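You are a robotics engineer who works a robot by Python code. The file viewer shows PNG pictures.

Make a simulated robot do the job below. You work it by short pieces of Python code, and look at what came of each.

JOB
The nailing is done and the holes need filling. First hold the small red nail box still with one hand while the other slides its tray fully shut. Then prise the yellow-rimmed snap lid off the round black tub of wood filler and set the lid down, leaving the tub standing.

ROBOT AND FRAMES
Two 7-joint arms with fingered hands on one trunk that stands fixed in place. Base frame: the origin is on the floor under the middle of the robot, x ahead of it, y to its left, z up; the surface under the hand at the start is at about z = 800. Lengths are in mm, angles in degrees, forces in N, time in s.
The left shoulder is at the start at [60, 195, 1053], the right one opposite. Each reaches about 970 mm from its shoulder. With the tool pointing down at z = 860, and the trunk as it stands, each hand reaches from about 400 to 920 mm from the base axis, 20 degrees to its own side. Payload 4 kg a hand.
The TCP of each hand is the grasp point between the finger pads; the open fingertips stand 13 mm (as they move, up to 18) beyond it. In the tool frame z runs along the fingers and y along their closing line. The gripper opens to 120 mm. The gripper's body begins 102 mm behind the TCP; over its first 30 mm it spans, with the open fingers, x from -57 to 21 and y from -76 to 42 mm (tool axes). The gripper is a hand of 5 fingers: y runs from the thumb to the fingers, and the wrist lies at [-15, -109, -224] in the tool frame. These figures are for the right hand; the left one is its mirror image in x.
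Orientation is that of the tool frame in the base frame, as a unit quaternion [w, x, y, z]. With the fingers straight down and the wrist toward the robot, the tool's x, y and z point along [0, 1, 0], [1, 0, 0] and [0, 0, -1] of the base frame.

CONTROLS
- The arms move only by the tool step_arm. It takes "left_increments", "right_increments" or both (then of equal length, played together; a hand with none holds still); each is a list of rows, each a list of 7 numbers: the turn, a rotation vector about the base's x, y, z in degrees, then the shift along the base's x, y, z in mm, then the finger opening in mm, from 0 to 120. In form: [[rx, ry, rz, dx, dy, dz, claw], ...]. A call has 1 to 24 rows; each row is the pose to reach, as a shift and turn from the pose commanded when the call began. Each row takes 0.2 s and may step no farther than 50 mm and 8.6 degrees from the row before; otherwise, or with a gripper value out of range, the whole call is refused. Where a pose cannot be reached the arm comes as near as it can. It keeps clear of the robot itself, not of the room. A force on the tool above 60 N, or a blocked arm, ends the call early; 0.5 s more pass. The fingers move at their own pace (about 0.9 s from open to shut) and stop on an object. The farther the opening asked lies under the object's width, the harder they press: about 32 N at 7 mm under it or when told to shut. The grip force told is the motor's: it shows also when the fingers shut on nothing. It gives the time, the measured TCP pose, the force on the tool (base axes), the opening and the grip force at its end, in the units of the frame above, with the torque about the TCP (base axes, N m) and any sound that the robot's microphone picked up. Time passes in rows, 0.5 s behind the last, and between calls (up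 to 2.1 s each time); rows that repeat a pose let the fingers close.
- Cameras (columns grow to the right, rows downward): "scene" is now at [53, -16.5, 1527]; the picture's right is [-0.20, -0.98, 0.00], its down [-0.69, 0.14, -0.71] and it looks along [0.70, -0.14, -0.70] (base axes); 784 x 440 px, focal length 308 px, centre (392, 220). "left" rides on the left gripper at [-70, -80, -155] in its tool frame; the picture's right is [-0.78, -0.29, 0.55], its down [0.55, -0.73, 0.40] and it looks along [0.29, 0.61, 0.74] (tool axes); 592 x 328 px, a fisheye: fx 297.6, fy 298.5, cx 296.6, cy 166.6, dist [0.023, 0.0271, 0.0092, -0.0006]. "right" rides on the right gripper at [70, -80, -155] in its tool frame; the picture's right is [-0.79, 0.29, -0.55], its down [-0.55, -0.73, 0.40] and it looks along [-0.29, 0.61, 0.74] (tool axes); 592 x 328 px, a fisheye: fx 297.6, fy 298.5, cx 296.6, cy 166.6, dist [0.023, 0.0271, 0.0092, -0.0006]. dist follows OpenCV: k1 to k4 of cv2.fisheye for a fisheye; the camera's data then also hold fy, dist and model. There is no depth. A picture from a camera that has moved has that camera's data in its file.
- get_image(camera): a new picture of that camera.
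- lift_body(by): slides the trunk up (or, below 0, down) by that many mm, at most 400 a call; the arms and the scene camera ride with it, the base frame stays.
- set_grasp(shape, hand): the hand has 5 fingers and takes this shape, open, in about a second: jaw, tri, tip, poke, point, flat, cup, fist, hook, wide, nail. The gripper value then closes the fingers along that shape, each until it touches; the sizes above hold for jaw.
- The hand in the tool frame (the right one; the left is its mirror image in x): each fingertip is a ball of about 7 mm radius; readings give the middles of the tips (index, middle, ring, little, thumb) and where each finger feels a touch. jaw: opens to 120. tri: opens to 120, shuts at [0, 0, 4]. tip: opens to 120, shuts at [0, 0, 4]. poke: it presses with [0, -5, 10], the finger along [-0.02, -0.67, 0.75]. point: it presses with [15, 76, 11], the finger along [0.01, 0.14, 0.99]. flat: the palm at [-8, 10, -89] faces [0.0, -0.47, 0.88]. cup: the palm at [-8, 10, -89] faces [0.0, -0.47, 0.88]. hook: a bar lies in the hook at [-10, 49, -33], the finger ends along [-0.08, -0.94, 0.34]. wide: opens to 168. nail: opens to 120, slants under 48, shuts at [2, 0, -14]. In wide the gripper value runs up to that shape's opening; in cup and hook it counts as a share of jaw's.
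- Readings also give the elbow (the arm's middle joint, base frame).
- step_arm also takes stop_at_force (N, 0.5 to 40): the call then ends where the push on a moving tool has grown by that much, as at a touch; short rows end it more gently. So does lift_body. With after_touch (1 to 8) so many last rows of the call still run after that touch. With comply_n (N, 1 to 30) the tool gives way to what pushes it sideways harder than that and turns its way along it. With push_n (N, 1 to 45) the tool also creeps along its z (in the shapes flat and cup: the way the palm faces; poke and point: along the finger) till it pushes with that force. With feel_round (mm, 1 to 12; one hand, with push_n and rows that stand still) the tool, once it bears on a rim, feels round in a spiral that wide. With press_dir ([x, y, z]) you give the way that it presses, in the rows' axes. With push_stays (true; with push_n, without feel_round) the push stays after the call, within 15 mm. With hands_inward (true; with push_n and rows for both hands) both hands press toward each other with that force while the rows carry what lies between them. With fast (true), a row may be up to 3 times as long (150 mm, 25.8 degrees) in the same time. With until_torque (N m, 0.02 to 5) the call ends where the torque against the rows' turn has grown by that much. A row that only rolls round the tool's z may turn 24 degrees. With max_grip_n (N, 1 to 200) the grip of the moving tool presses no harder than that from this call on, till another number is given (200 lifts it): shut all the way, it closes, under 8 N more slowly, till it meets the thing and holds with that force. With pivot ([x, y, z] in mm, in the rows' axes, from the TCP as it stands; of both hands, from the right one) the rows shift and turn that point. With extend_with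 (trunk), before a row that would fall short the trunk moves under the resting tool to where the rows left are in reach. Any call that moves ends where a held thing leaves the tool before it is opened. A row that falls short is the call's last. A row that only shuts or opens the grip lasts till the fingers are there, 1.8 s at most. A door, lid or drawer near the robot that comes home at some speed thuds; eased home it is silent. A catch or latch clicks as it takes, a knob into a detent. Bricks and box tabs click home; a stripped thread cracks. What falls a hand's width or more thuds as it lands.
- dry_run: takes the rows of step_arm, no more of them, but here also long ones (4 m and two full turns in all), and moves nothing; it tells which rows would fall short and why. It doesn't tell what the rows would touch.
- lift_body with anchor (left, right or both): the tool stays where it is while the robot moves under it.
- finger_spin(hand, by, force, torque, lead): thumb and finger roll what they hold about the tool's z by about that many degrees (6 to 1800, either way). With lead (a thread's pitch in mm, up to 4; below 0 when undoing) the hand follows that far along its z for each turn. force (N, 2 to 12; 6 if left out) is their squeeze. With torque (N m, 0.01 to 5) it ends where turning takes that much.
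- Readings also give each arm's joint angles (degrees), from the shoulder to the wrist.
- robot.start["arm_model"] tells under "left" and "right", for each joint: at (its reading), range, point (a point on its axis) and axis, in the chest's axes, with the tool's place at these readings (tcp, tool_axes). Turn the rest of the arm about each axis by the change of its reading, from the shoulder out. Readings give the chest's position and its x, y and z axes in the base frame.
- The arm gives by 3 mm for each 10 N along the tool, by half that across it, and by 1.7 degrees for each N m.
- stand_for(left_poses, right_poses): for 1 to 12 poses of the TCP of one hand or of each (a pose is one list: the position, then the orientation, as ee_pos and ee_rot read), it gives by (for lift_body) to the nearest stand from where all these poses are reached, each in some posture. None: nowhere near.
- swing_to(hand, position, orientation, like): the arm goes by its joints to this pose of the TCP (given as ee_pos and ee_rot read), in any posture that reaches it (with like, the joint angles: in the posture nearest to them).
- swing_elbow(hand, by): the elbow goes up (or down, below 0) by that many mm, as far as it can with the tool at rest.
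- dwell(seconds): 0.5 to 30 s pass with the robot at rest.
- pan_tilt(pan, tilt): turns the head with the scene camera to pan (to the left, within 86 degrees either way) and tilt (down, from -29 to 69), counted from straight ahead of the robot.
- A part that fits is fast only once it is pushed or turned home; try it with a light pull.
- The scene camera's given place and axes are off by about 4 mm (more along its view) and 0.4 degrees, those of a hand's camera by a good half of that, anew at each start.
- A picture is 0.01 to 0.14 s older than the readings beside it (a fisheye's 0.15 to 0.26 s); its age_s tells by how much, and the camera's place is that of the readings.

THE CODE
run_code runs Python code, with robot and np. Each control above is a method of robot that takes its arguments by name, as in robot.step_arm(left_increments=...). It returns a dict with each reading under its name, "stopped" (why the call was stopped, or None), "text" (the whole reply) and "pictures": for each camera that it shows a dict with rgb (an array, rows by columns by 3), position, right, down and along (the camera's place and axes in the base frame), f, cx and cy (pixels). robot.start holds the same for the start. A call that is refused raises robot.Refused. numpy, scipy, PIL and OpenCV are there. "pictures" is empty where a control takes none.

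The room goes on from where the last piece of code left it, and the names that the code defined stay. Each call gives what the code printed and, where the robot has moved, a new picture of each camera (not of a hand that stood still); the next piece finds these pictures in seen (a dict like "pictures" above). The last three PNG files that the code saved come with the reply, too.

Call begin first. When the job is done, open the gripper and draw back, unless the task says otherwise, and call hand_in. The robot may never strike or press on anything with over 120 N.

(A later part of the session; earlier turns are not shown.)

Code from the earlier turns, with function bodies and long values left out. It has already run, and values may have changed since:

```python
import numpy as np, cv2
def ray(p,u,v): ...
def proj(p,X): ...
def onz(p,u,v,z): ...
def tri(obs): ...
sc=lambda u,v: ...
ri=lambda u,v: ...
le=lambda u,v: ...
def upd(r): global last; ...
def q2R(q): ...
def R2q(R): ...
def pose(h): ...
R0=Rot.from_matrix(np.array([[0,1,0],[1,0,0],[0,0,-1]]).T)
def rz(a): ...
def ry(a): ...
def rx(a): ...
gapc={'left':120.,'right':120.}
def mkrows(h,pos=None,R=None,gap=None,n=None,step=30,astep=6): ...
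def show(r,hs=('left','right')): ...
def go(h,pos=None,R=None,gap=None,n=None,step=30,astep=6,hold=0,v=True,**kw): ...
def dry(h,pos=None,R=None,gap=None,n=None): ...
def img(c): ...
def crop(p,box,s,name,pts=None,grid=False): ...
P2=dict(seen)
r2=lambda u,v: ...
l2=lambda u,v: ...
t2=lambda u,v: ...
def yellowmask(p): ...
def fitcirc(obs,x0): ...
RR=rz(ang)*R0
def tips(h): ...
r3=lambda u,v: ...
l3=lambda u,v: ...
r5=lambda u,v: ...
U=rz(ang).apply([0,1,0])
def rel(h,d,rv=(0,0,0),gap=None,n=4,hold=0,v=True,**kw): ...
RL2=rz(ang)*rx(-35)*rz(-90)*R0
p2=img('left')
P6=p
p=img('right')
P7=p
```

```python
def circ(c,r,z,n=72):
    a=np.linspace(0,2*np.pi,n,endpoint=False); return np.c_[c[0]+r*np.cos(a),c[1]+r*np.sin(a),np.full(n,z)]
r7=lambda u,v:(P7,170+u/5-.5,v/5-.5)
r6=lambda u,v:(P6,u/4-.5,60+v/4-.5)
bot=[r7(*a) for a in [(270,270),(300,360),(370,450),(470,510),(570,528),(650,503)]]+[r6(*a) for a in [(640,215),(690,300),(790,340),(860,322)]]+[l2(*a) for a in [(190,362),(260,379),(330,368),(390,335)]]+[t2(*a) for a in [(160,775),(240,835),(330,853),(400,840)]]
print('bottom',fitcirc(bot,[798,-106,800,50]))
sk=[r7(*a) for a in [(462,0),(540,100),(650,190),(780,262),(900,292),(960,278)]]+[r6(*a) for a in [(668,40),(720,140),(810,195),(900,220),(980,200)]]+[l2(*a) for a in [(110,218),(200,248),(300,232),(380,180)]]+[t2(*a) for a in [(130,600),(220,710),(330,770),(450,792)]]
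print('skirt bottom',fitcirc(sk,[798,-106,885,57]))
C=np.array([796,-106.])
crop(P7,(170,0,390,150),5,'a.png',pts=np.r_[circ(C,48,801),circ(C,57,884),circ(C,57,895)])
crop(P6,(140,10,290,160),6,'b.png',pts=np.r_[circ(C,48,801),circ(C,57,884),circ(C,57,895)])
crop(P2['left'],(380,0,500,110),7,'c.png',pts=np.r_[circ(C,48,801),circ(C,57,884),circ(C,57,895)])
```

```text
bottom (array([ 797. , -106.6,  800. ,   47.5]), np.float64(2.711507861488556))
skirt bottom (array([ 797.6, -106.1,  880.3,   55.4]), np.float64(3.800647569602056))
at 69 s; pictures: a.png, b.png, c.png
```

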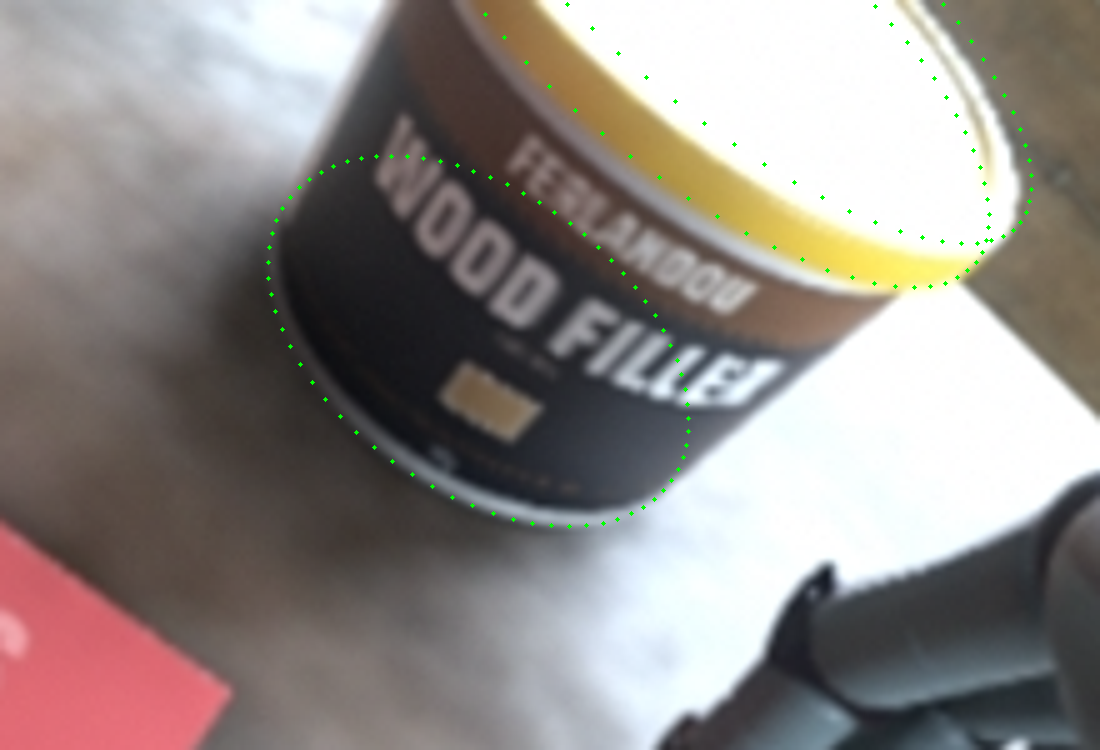

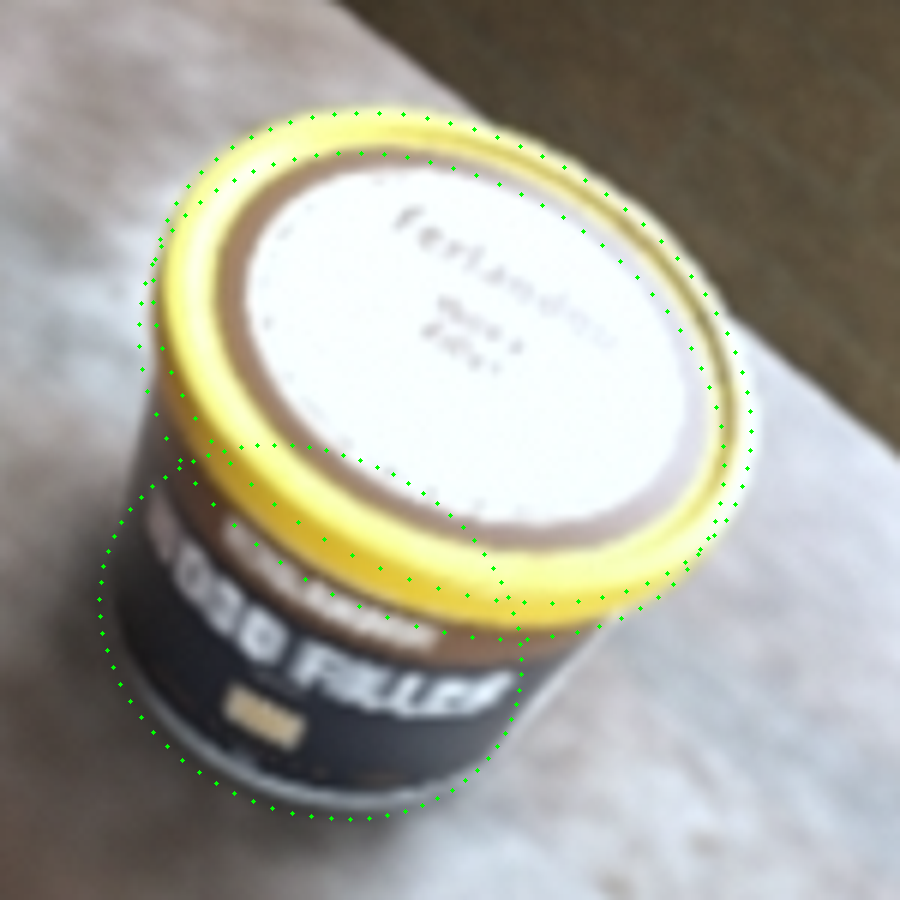

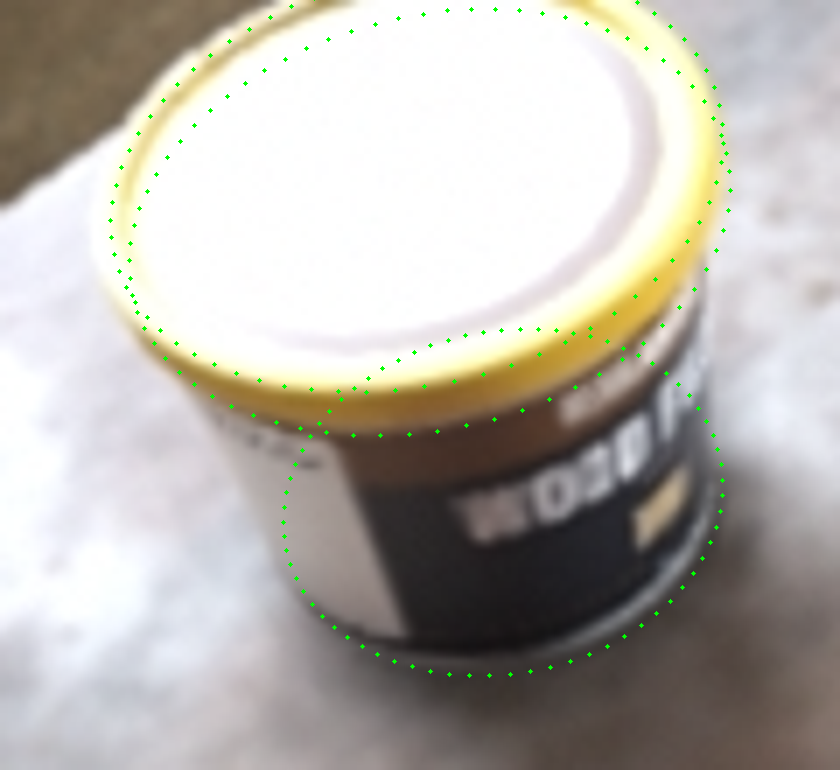

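```python
C=np.array([797,-106.,0])
r=go('right',[650,-230,1000],R0,70,step=25)
print(r['right_joint angles'],r['right_elbow'])
RH=rx(-62)*R0
print(RH.as_matrix().T*100)
zH=RH.apply([0,0,1])
pre=C+[0,0,845]-zH*130
print(pre)
dry('left',pre+[0,0,30],RH,120)
dry('left',C+[0,0,845],RH,120)
```

```text
t 71.3 stopped: None
  right pos [650.8, -229.1, 1000.8] rot [0.004, 0.705, 0.709, -0.002] F [0.6, -0.7, 0.0] T [0.01, 0.0, -0.02] gap 70.6 grip 0.1
[-10.0, 17.7, -4.3, 110.0, -52.0, 23.6, 42.2] [203.8, -284.0, 1364.2]
[[  0.   46.9 -88.3]
 [100.    0.    0. ]
 [  0.  -88.3 -46.9]]
[797.    8.8 906. ]
every row is in reach
left fingertips at the last pose, as now bent (base frame): [[821.0, 1.0, 937.0], [821.0, 10.0, 922.0], [822.0, 22.0, 910.0], [824.0, 42.0, 904.0], [770.0, 5.0, 933.0]]
every row is in reach
left fingertips at the last pose, as now bent (base frame): [[821.0, -114.0, 846.0], [821.0, -105.0, 831.0], [822.0, -93.0, 819.0], [824.0, -73.0, 813.0], [770.0, -110.0, 842.0]]
at 71 s; pictures: scene, right
```

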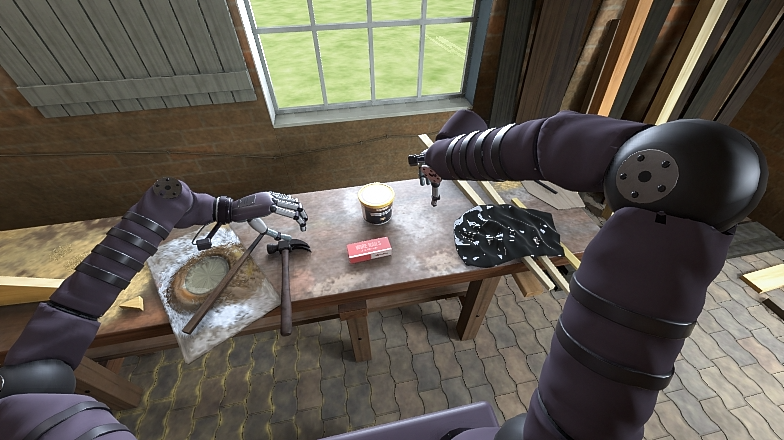

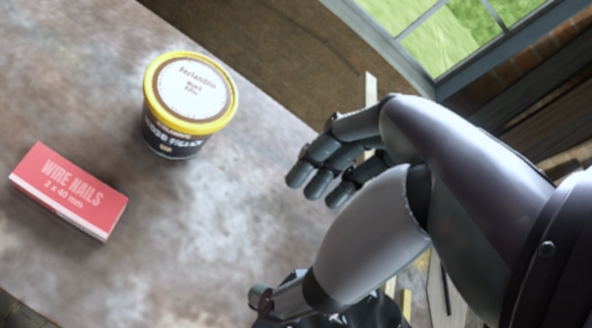

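```python
r=go('left',[790,50,950],RH,100,n=18)
r=upd(robot.set_grasp(shape='wide',hand='left')); gapc['left']=168; show(r); print(r['left_fingertips'])
r=go('left',[797,10,900],RH,135,n=6,hold=2); print(r['left_fingertips'],r['left_elbow'],r['left_joint angles'])
```

```text
t 75.6 stopped: None
  left pos [789.8, 49.3, 949.8] rot [0.361, 0.605, 0.608, -0.366] F [0.7, -0.9, 0.5] T [0.01, 0.02, 0.01] gap 100.3 grip 0.1
t 76.5 stopped: None
  left pos [789.7, 50.0, 949.2] rot [0.361, 0.606, 0.607, -0.365] F [0.0, -0.4, -0.2] T [0.02, 0.0, 0.0] gap 167.3 grip 0.1
  right pos [650.3, -229.2, 1000.9] rot [0.003, 0.705, 0.709, -0.001] F [-0.2, 0.1, -0.6] T [0.01, -0.01, 0.04] gap 70.6 grip 0.1
[[-6.0, 89.9, -11.7], [10.2, 90.7, -12.1], [27.8, 89.2, -13.6], [45.8, 89.3, -33.5], [0.5, -90.1, -15.6]]
t 78.4 stopped: None
  left pos [797.2, 8.1, 898.5] rot [0.364, 0.607, 0.606, -0.364] F [0.3, -0.4, -0.2] T [0.0, 0.02, 0.02] gap 134.8 grip 0.2
   left_mean force [0.11, 0.13, 0.08]
   right_mean force [-0.19, 0.13, -0.05]
[[-5.3, 73.6, 0.2], [11.4, 75.8, 0.3], [28.3, 75.7, -5.4], [43.4, 75.1, -23.9], [0.3, -74.3, -2.4]] [372.5, 349.8, 1117.3] [26.3, 67.5, 52.3, 71.9, -14.9, 15.5, 11.1]
at 78 s; pictures: scene, left
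```

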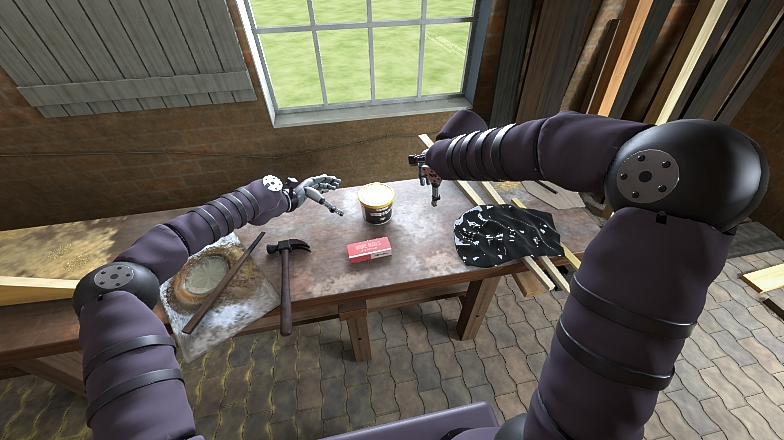

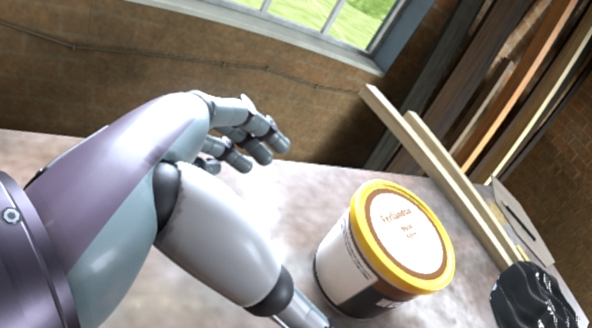

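```python
P8=seen['left']
crop(P8,(300,165,470,328),6,'a.png',pts=np.r_[circ(C,46.5,801),circ(C,56,882),circ(C,56,895)])
r=go('left',[797,-40,855],RH,135,step=10,stop_at_force=4)
```

```text
t 81.6 stopped: None
  left pos [796.8, -39.9, 854.1] rot [0.365, 0.606, 0.606, -0.363] F [-0.4, 0.4, 0.3] T [0.02, -0.03, 0.01] gap 134.8 grip 0.1
at 82 s; pictures: scene, left, a.png
```

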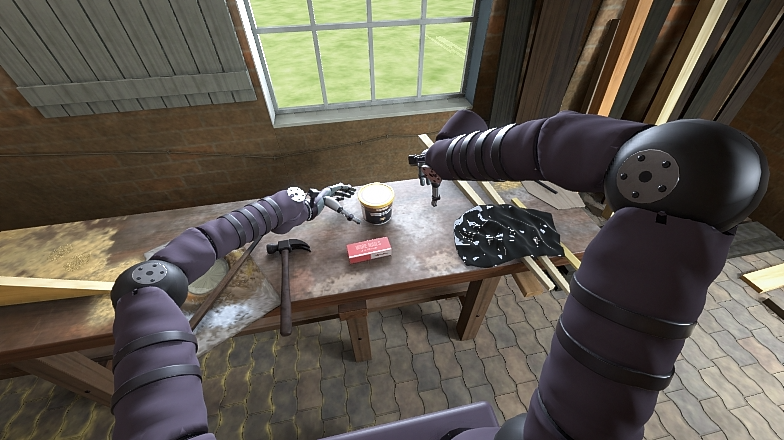

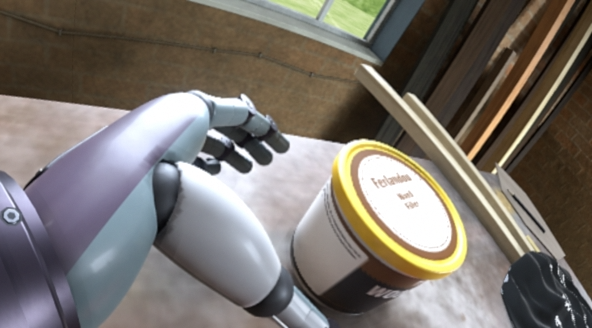

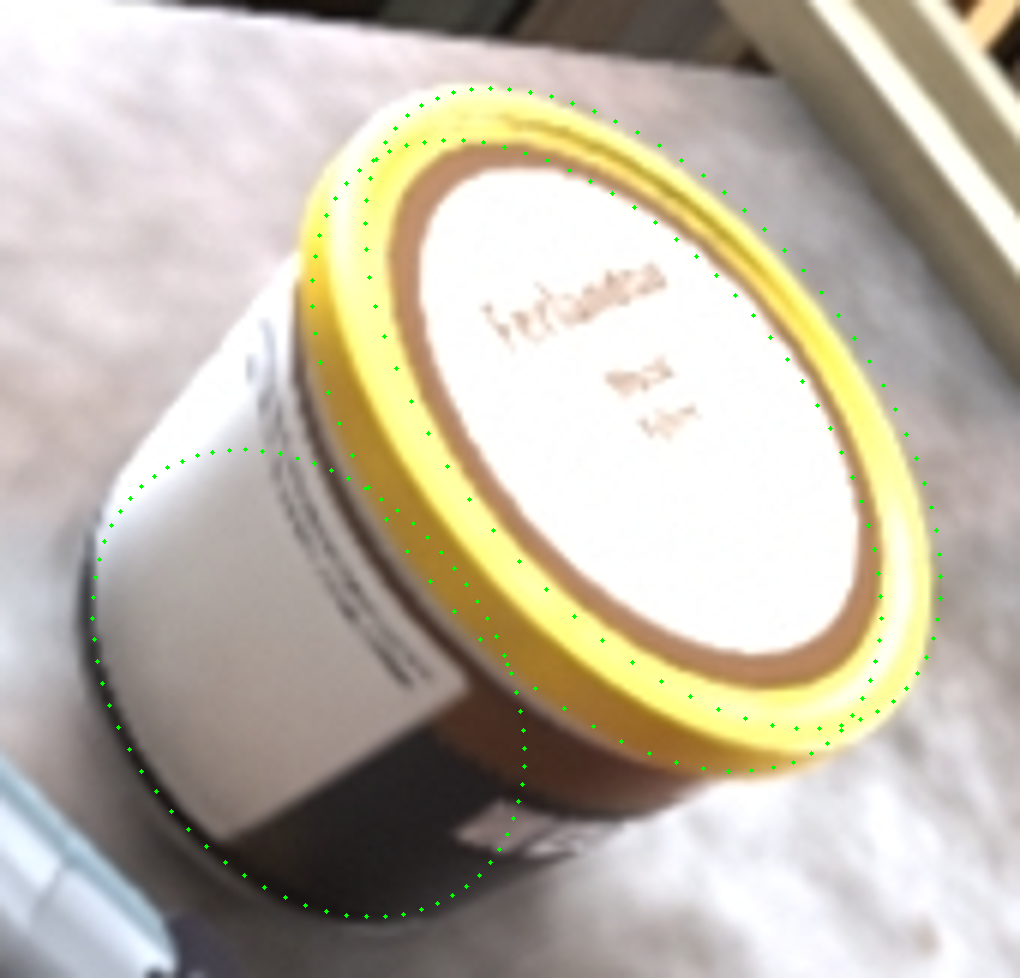

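```python
r=go('left',[797,-106,845],RH,135,step=6,hold=2,stop_at_force=3)
print(tips('left'))
```

```text
t 85.0 stopped: None
  left pos [797.6, -105.3, 846.8] rot [0.365, 0.606, 0.606, -0.363] F [-0.2, 0.5, -0.4] T [0.03, -0.01, -0.01] gap 134.8 grip 0.0
   left_mean force [0.13, -0.13, -0.12]
   right_mean force [-0.07, 0.34, 0.11]
[[ 871.2 -107.9  851.6]
 [ 873.4 -100.1  836.8]
 [ 873.3  -87.1  824.5]
 [ 872.7  -63.7  819.9]
 [ 723.3 -103.1  847.5]]
at 85 s; pictures: scene, left
```

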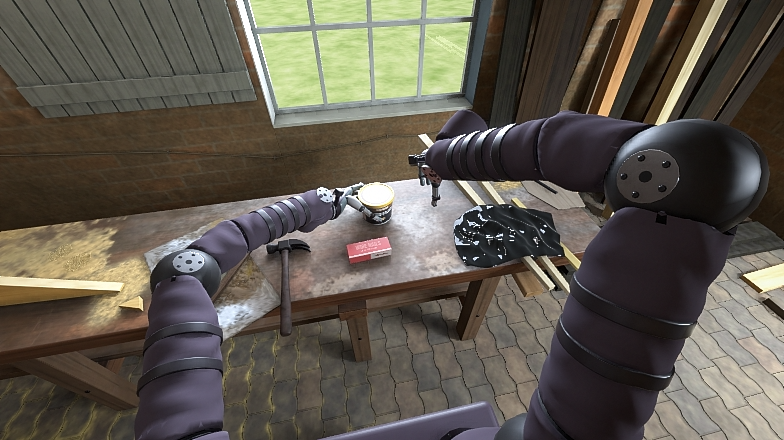

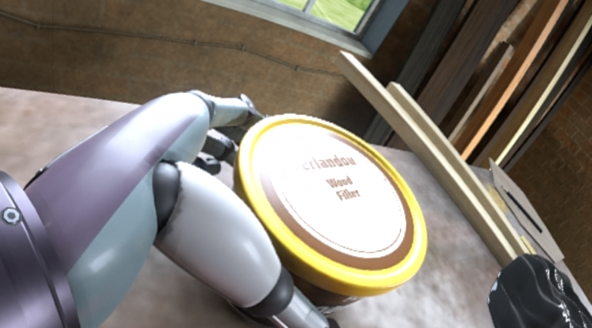

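```python
r=rel('left',[0,-3,-2],gap=112,n=4,hold=1,max_grip_n=10)
print(tips('left'))
p=img('right'); crop(p,(70,0,290,180),5,'a.png')
```

```text
t 87.0 stopped: None
  left pos [796.4, -108.2, 845.1] rot [0.365, 0.606, 0.606, -0.363] F [-2.2, 1.9, 0.9] T [0.01, -0.03, 0.04] gap 112.4 grip 0.1
  right pos [650.2, -229.4, 1000.9] rot [0.003, 0.705, 0.709, -0.001] F [0.5, -0.5, 0.2] T [-0.05, 0.01, 0.01] gap 70.6 grip 0.0
   left_touch [None, None, None, None, [-5.0, -41.7, -35.7]]
[[ 859.6 -114.5  848.7]
 [ 858.6 -106.3  833.7]
 [ 860.8  -95.5  820.8]
 [ 857.2  -75.7  815.2]
 [ 731.8 -109.7  843.8]]
at 87 s; pictures: scene, left, a.png
```

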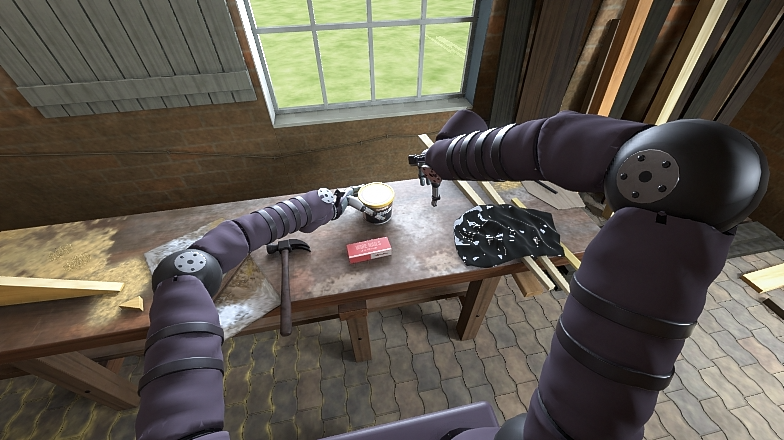

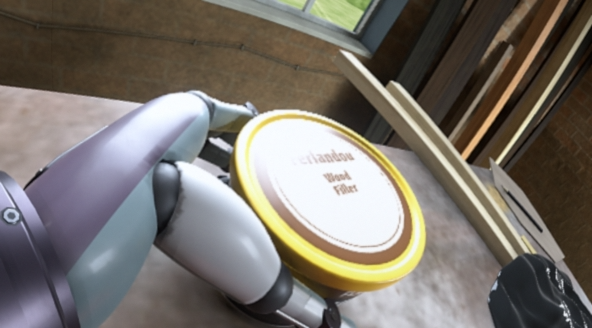

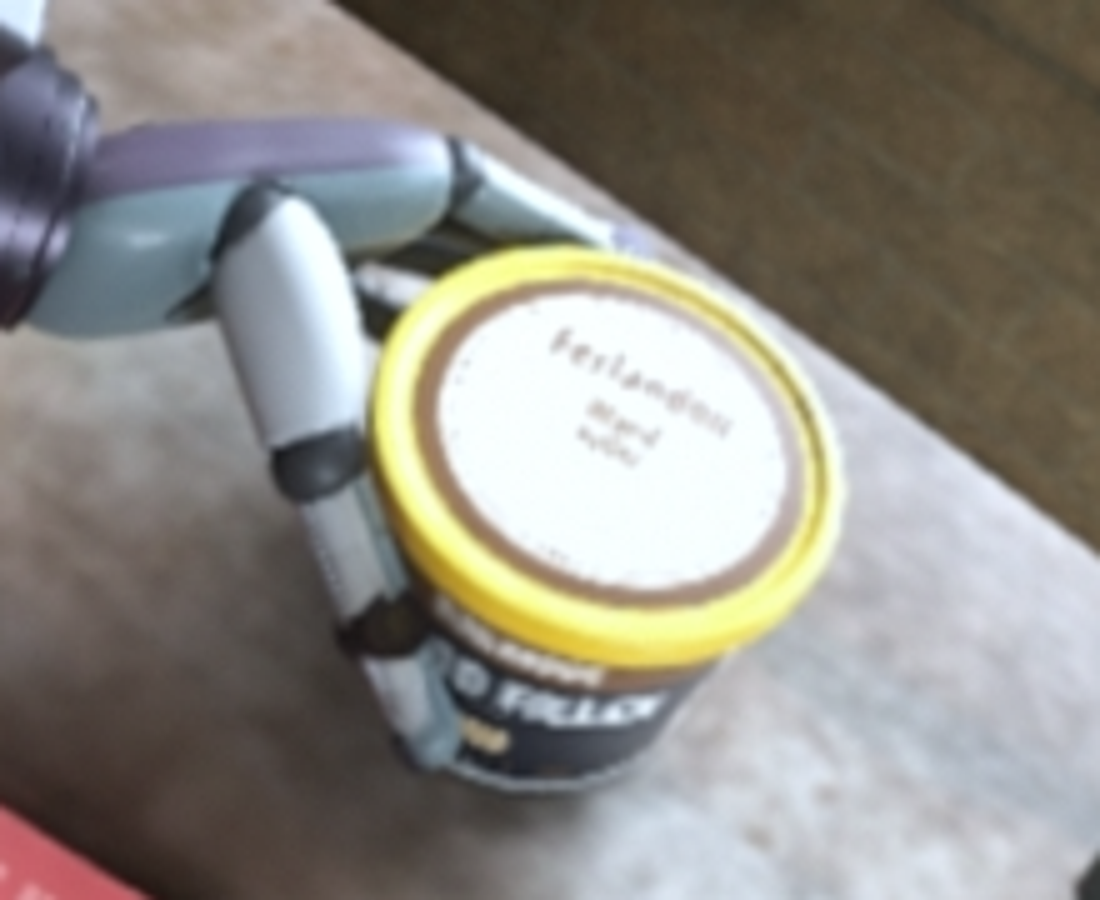

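```python
r=rel('left',[0,0,0],gap=140,n=3,v=False)
RH=rx(-73)*R0
r=go('left',[793,-108,849],RH,140,n=8,hold=2,stop_at_force=3)
print(tips('left'))
p=img('right'); crop(p,(70,0,290,180),5,'a.png',pts=np.r_[circ(C,46.5,801),circ(C,56,881),circ(C,56,894)])
p=img('left'); crop(p,(200,90,450,328),4,'b.png',pts=np.r_[circ(C,56,881),circ(C,56,893)]); P9=p
```

```text
t 90.8 stopped: None
  left pos [792.1, -108.1, 849.2] rot [0.419, 0.568, 0.569, -0.423] F [0.2, -1.0, -0.3] T [-0.06, 0.0, 0.0] gap 141.1 grip 0.0
   left_mean force [0.38, -0.32, 0.53]
   right_mean force [-0.02, -0.17, 0.13]
[[ 868.9 -109.1  854.6]
 [ 868.6 -103.3  838.6]
 [ 870.1  -94.9  823.3]
 [ 870.8  -72.1  813.5]
 [ 714.7 -104.   850.7]]
at 91 s; pictures: scene, left, a.png, b.png
```

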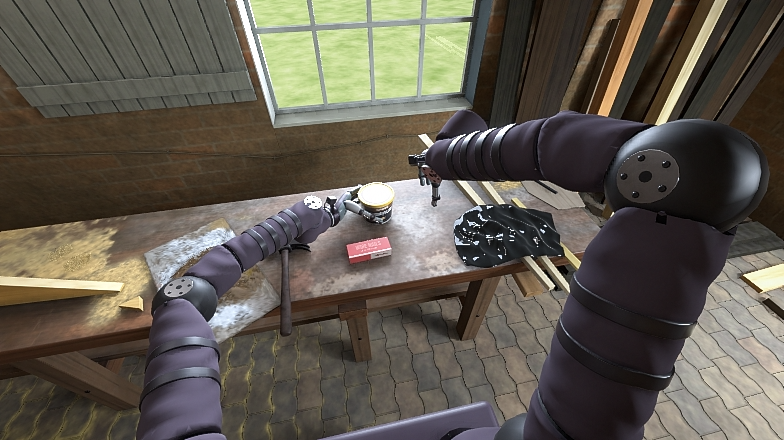

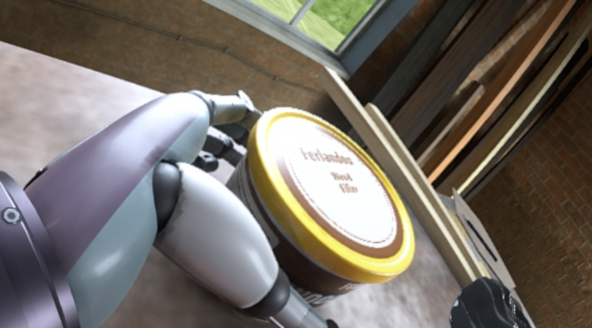

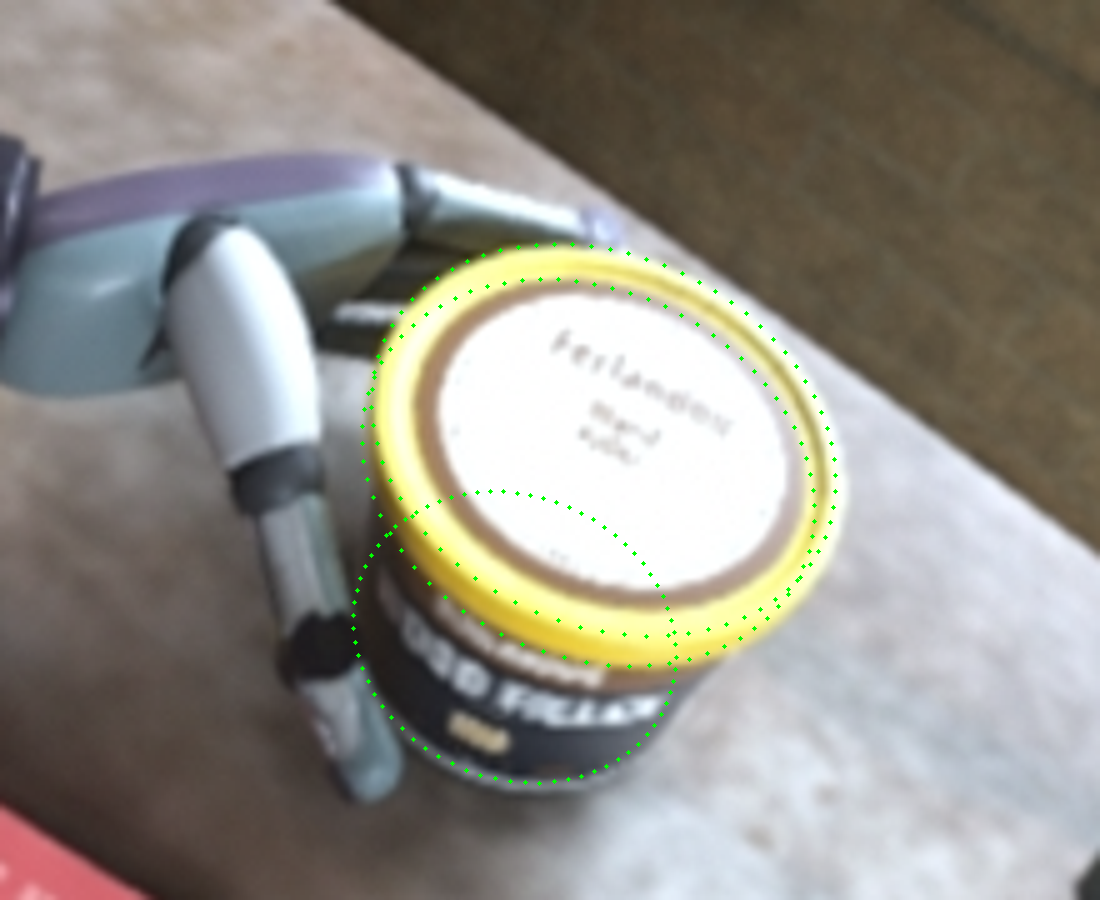

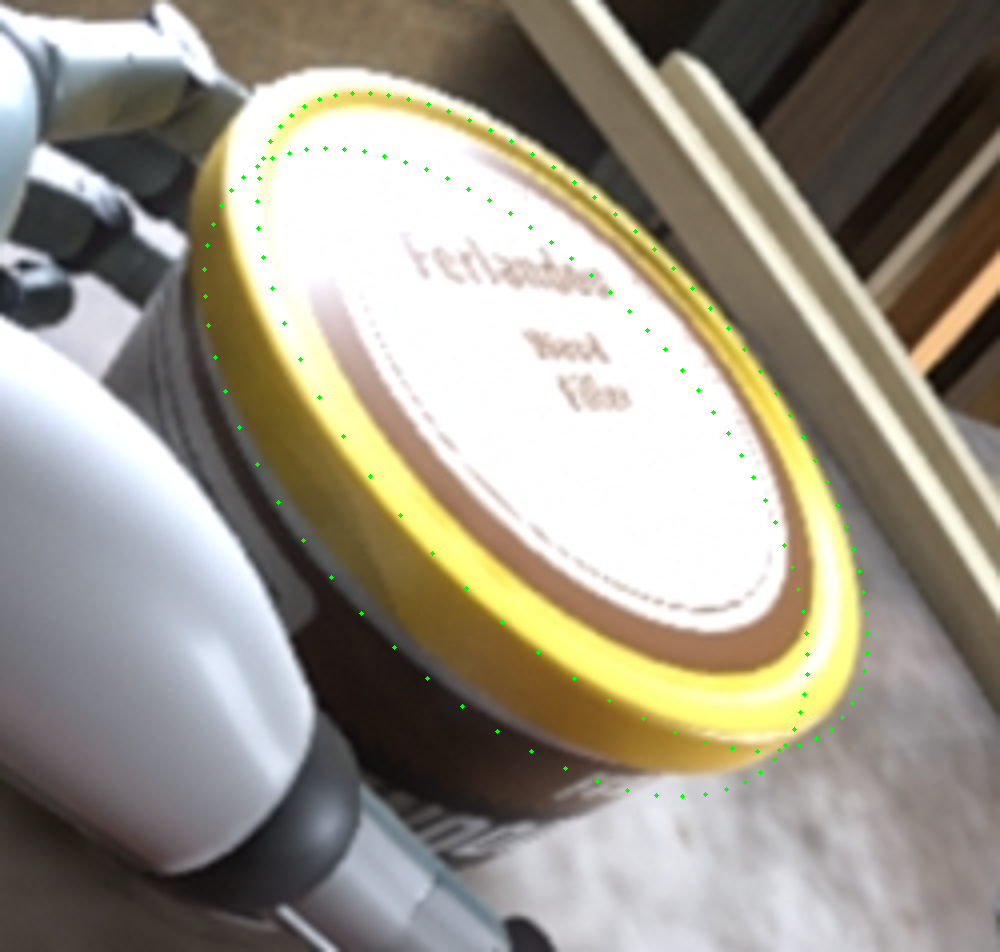

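```python
C=np.array([800,-107.,0])
r=go('left',[791,-123,849],RH,140,n=5,stop_at_force=3)
r=rel('left',[0,0,0],gap=124,n=3,max_grip_n=10); print(tips('left'))
r=rel('left',[0,0,0],gap=95,n=5,max_grip_n=10); print(tips('left'))
p=img('right'); crop(p,(70,0,290,180),5,'a.png')
```

```text
t 93.0 stopped: None
  left pos [792.0, -121.7, 848.0] rot [0.421, 0.569, 0.567, -0.422] F [-0.9, 0.3, -0.3] T [-0.02, -0.02, -0.01] gap 141.1 grip 0.1
t 94.9 stopped: None
  left pos [792.0, -121.6, 847.9] rot [0.421, 0.569, 0.567, -0.422] F [-0.2, 0.0, 0.6] T [0.0, 0.0, -0.02] gap 124.2 grip 0.0
  right pos [650.3, -229.6, 1000.8] rot [0.003, 0.705, 0.709, -0.001] F [-0.3, -0.4, -0.9] T [0.05, -0.01, 0.02] gap 70.6 grip 0.1
   left_mean force [0.66, 0.1, 0.03]
   right_mean force [-0.27, 0.06, 0.07]
[[ 861.5 -127.6  852.5]
 [ 860.4 -122.5  836.4]
 [ 861.4 -113.2  821.4]
 [ 859.2  -93.8  811.6]
 [ 722.7 -121.8  847.9]]
t 96.7 stopped: None
  left pos [792.3, -121.3, 847.9] rot [0.421, 0.569, 0.567, -0.421] F [1.9, 1.1, -0.2] T [0.0, -0.1, 0.0] gap 101.9 grip 9.7
  right pos [650.3, -229.5, 1000.8] rot [0.003, 0.705, 0.709, -0.001] F [-0.4, 0.6, 0.1] T [-0.01, -0.03, -0.01] gap 70.6 grip 0.0
   left_mean force [1.13, 0.5, -0.08]
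   left_touch [[-7.0, 58.4, -7.9], [10.9, 55.0, 2.6], [26.6, 56.1, 0.0], [41.6, 54.7, -14.4], [-2.4, -44.9, -26.9]]
   right_mean force [0.13, -0.12, -0.01]
[[ 852.  -127.   852.8]
 [ 852.4 -123.4  836. ]
 [ 854.2 -113.   821.1]
 [ 851.7  -95.   811.4]
 [ 739.6 -125.1  846. ]]
at 97 s; pictures: scene, left, a.png
```

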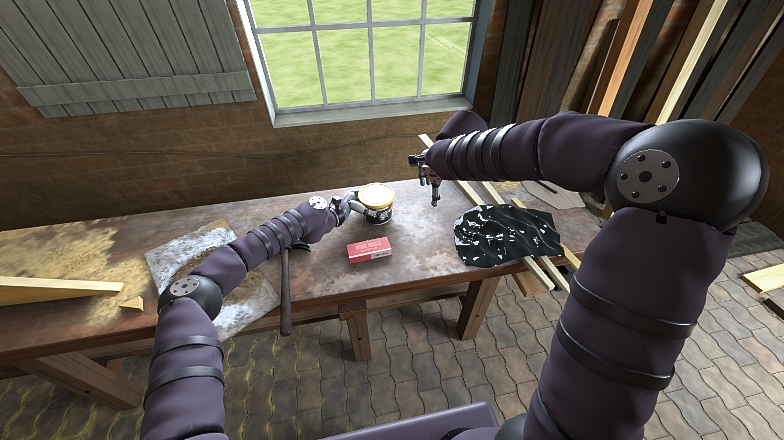

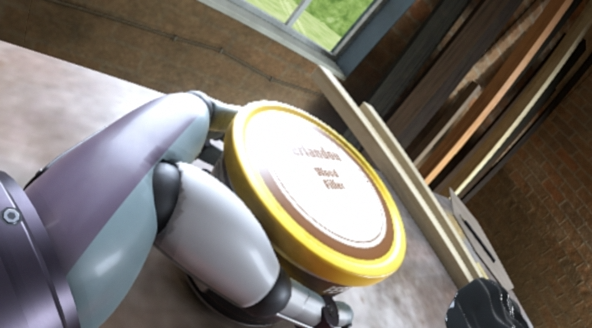

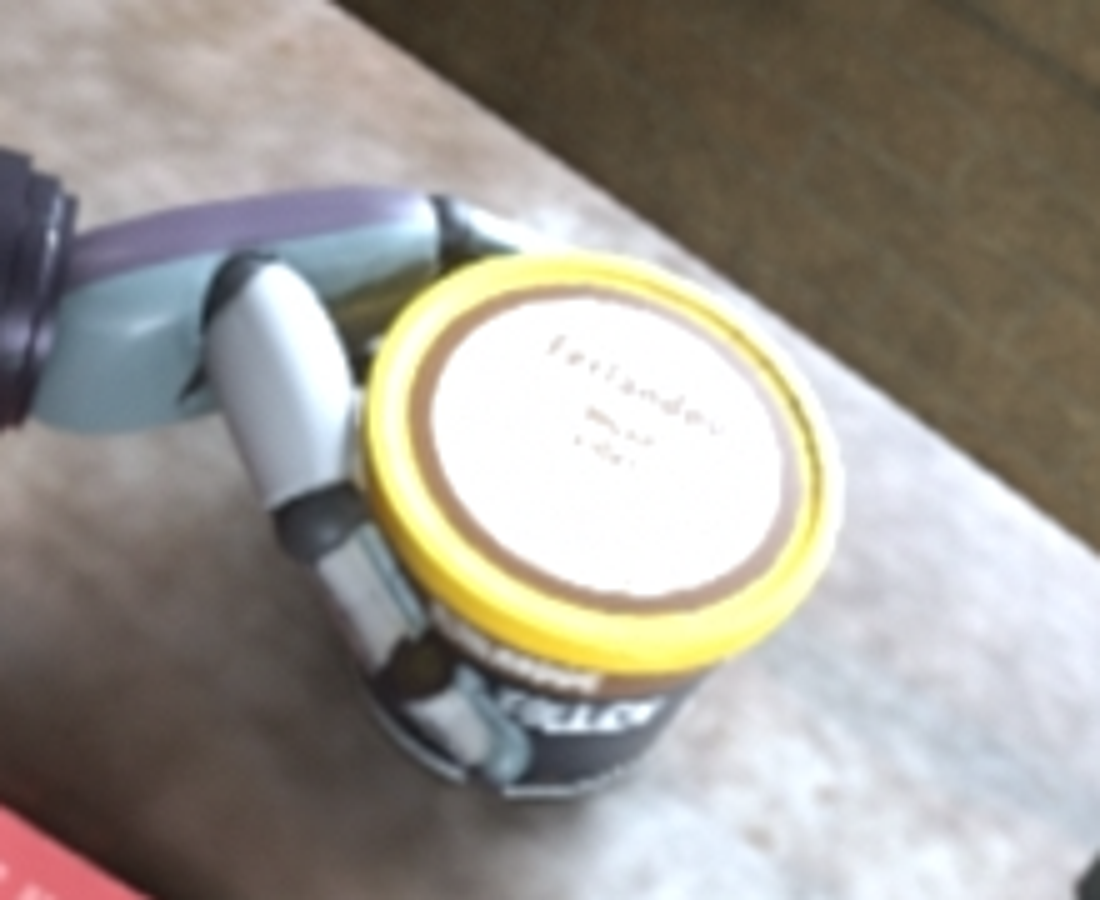

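```python
r=rel('left',[0,0,0],gap=80,n=5,max_grip_n=32); print(tips('left'))
r=upd(robot.set_grasp(shape='wide',hand='right')); gapc['right']=168
RT=rz(12)*R0
dry('right',[798,-107,980],RT,140)
dry('right',[798,-107,885],RT,140)
```

```text
t 97.8 stopped: None
  left pos [792.0, -121.3, 847.9] rot [0.422, 0.57, 0.567, -0.42] F [-0.6, 1.3, -0.1] T [0.0, -0.19, 0.03] gap 99.5 grip 32.0
  right pos [650.3, -229.5, 1000.8] rot [0.003, 0.705, 0.709, -0.001] F [0.2, -0.7, 0.1] T [0.03, -0.01, 0.0] gap 70.6 grip 0.1
   left_mean force [0.18, 1.0, -0.44]
   left_touch [[-7.1, 57.3, -6.3], [10.3, 54.2, 2.1], [27.6, 55.7, -0.5], [41.2, 55.7, -13.5], [-1.8, -45.6, -26.1]]
   right_mean force [-0.12, -0.19, 0.21]
[[ 850.6 -127.6  852.7]
 [ 851.2 -123.9  836.4]
 [ 852.5 -112.7  821.4]
 [ 851.5  -95.   811.6]
 [ 742.5 -126.4  845.9]]
every row is in reach
right fingertips at the last pose, as now bent (base frame): [[884.0, -83.0, 990.0], [888.0, -99.0, 990.0], [888.0, -116.0, 992.0], [892.0, -134.0, 1010.0], [710.0, -125.0, 992.0]]
every row is in reach
right fingertips at the last pose, as now bent (base frame): [[884.0, -83.0, 895.0], [888.0, -99.0, 895.0], [888.0, -116.0, 897.0], [892.0, -134.0, 915.0], [710.0, -125.0, 897.0]]
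at 99 s; pictures: scene, right
```

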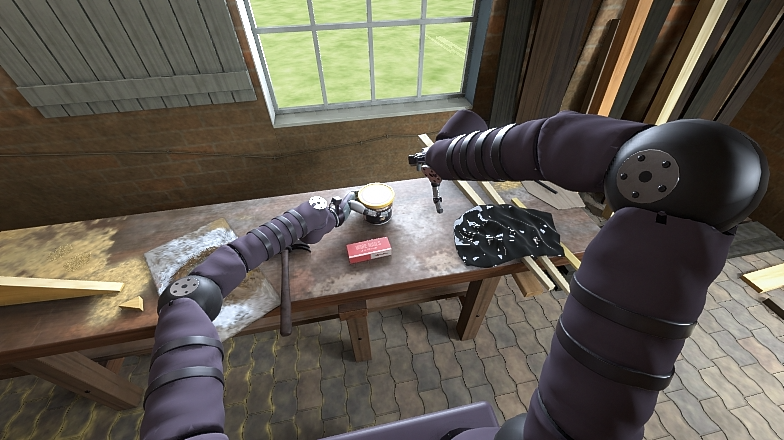

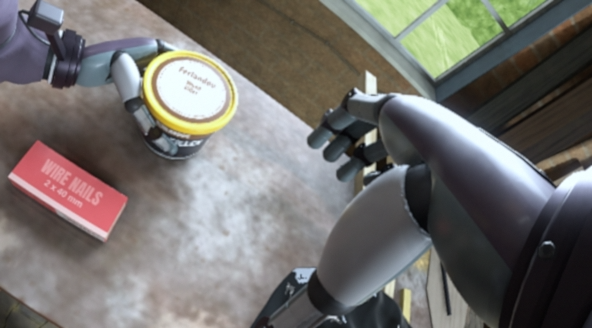

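```python
C=np.array([798,-107.,0])
RT=rz(-8)*R0
G=C+RT.apply([2,0,0])
r=go('right',G+[0,0,990],RT,140,step=20)
r=go('right',G+[0,0,925],RT,136,step=10,hold=2,stop_at_force=4)
print(tips('right'),r['right_fingertips'],r['right_joint angles'])
p=img('right'); P10=p; crop(p,(120,70,400,328),4,'a.png',pts=np.r_[circ(C,56,881),circ(C,56,894)])
p=img('left'); crop(p,(200,0,592,328),3,'b.png',pts=np.r_[circ(C,56,881),circ(C,56,894),tips('right')])
```

```text
t 101.4 stopped: None
  right pos [797.9, -105.8, 989.7] rot [-0.003, 0.755, 0.655, 0.0] F [1.2, -0.3, 0.0] T [-0.02, -0.01, 0.01] gap 139.8 grip 0.0
   left_touch [[-7.4, 58.2, -7.4], [10.8, 54.3, 3.9], [28.4, 55.6, -0.6], [43.3, 55.8, -13.8], [-1.7, -45.1, -25.5]]
t 104.5 stopped: None
  right pos [798.3, -104.5, 923.4] rot [0.002, 0.753, 0.658, 0.001] F [-0.3, 0.2, 0.0] T [-0.01, -0.01, 0.01] gap 134.8 grip 0.0
   left_mean force [0.85, 0.41, 1.25]
   left_touch [[-7.2, 57.9, -7.1], [11.3, 54.0, 2.7], [27.9, 55.1, 0.1], [42.4, 53.6, -13.8], [-1.6, -45.0, -26.4]]
   right_mean force [0.14, -0.38, -0.18]
[[ 873.5 -108.7  922.3]
 [ 871.1 -125.7  923.7]
 [ 869.4 -141.8  928.4]
 [ 867.3 -157.7  945.8]
 [ 723.7  -94.2  926.6]] [[5.9, 75.1, 1.4], [-11.2, 75.0, 0.0], [-27.4, 75.5, -4.6], [-43.5, 75.6, -22.0], [0.2, -75.3, -3.5]] [-17.0, 50.8, -5.2, 76.1, -55.0, 31.6, 58.4]
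at 105 s; pictures: scene, right, a.png, b.png
```

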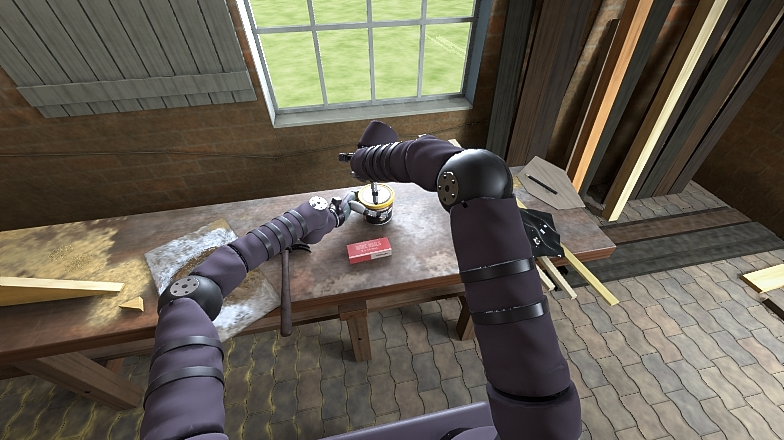

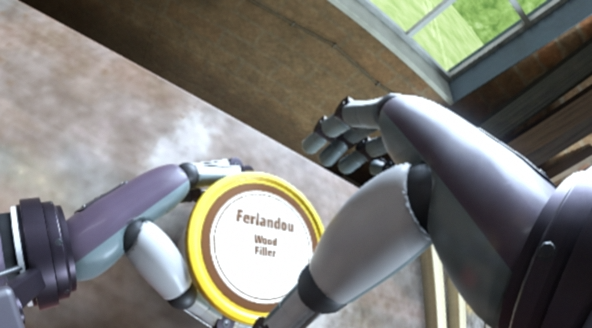

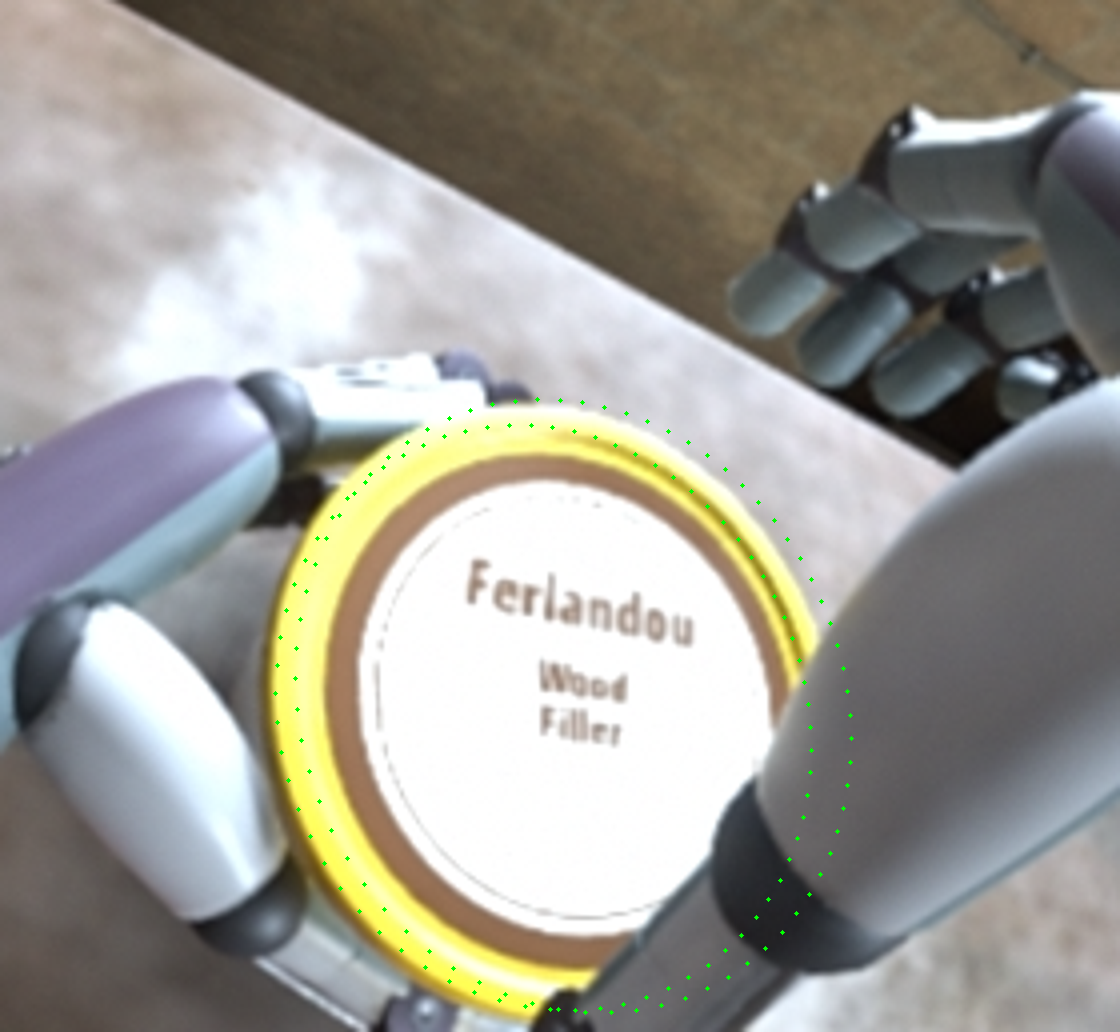

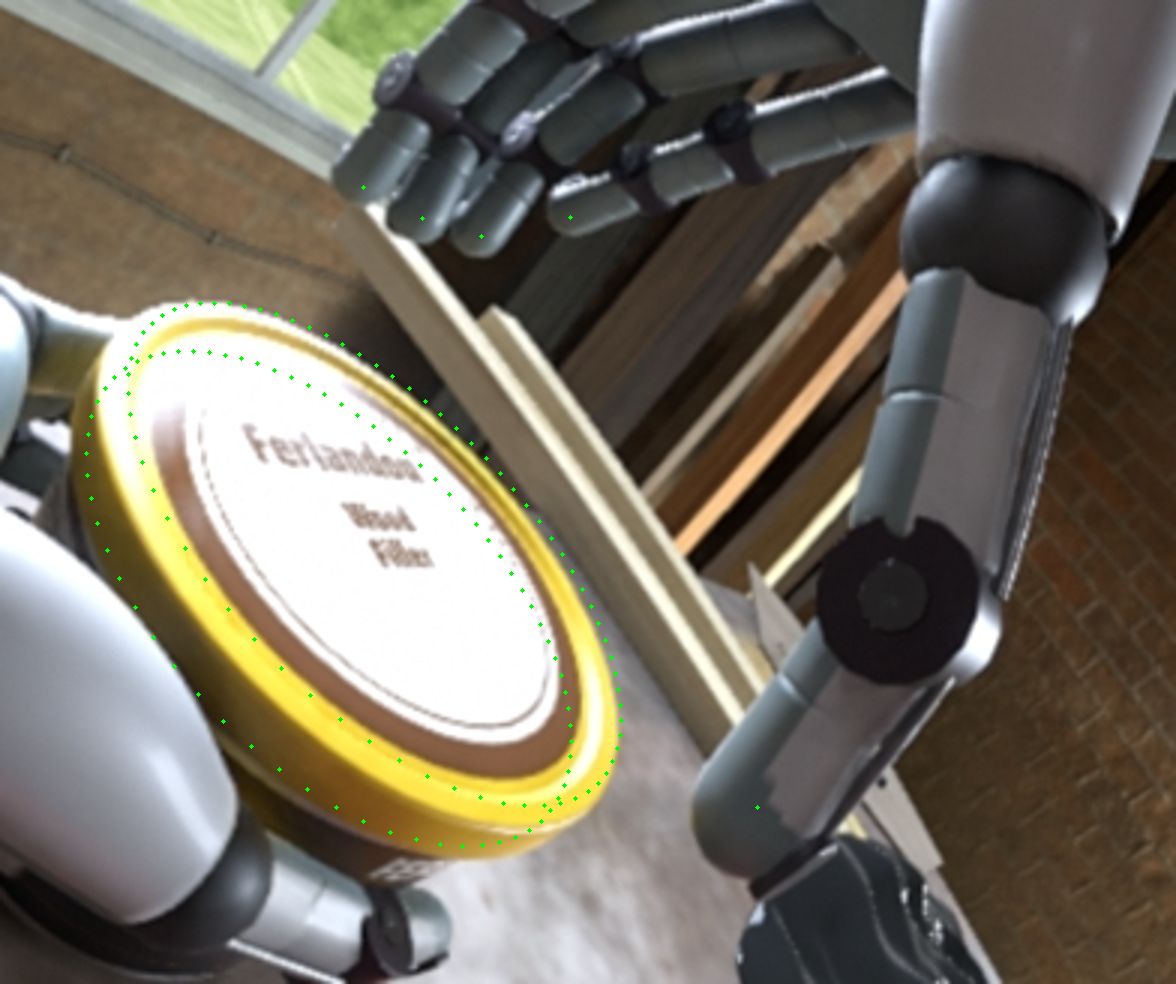

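```python
C=np.array([797,-105.5,0]); G=C+RT.apply([2,0,0])
r=go('right',G+[0,0,884.5],RT,132,step=4,hold=2,stop_at_force=3)
print(tips('right'))
p=img('left'); crop(p,(200,40,500,328),4,'b.png',pts=np.r_[circ(C,56,880),circ(C,56,893),tips('right')])
```

```text
t 107.1 stopped: None
  right pos [799.3, -103.3, 885.1] rot [0.002, 0.756, 0.655, 0.001] F [-0.1, 0.4, -1.0] T [0.02, 0.0, -0.01] gap 132.9 grip 0.0
   left_mean force [1.23, -0.18, -0.01]
   left_touch [[-6.9, 57.8, -7.2], [11.0, 54.1, 2.3], [26.9, 54.6, -0.8], [41.6, 54.0, -13.0], [-2.3, -44.8, -26.6]]
   right_mean force [0.26, -0.2, -0.62]
[[ 872.6 -108.3  883.7]
 [ 871.2 -125.1  884.4]
 [ 868.9 -140.1  889.7]
 [ 865.4 -157.4  906. ]
 [ 726.7  -92.2  886.8]]
at 107 s; pictures: scene, right, b.png
```

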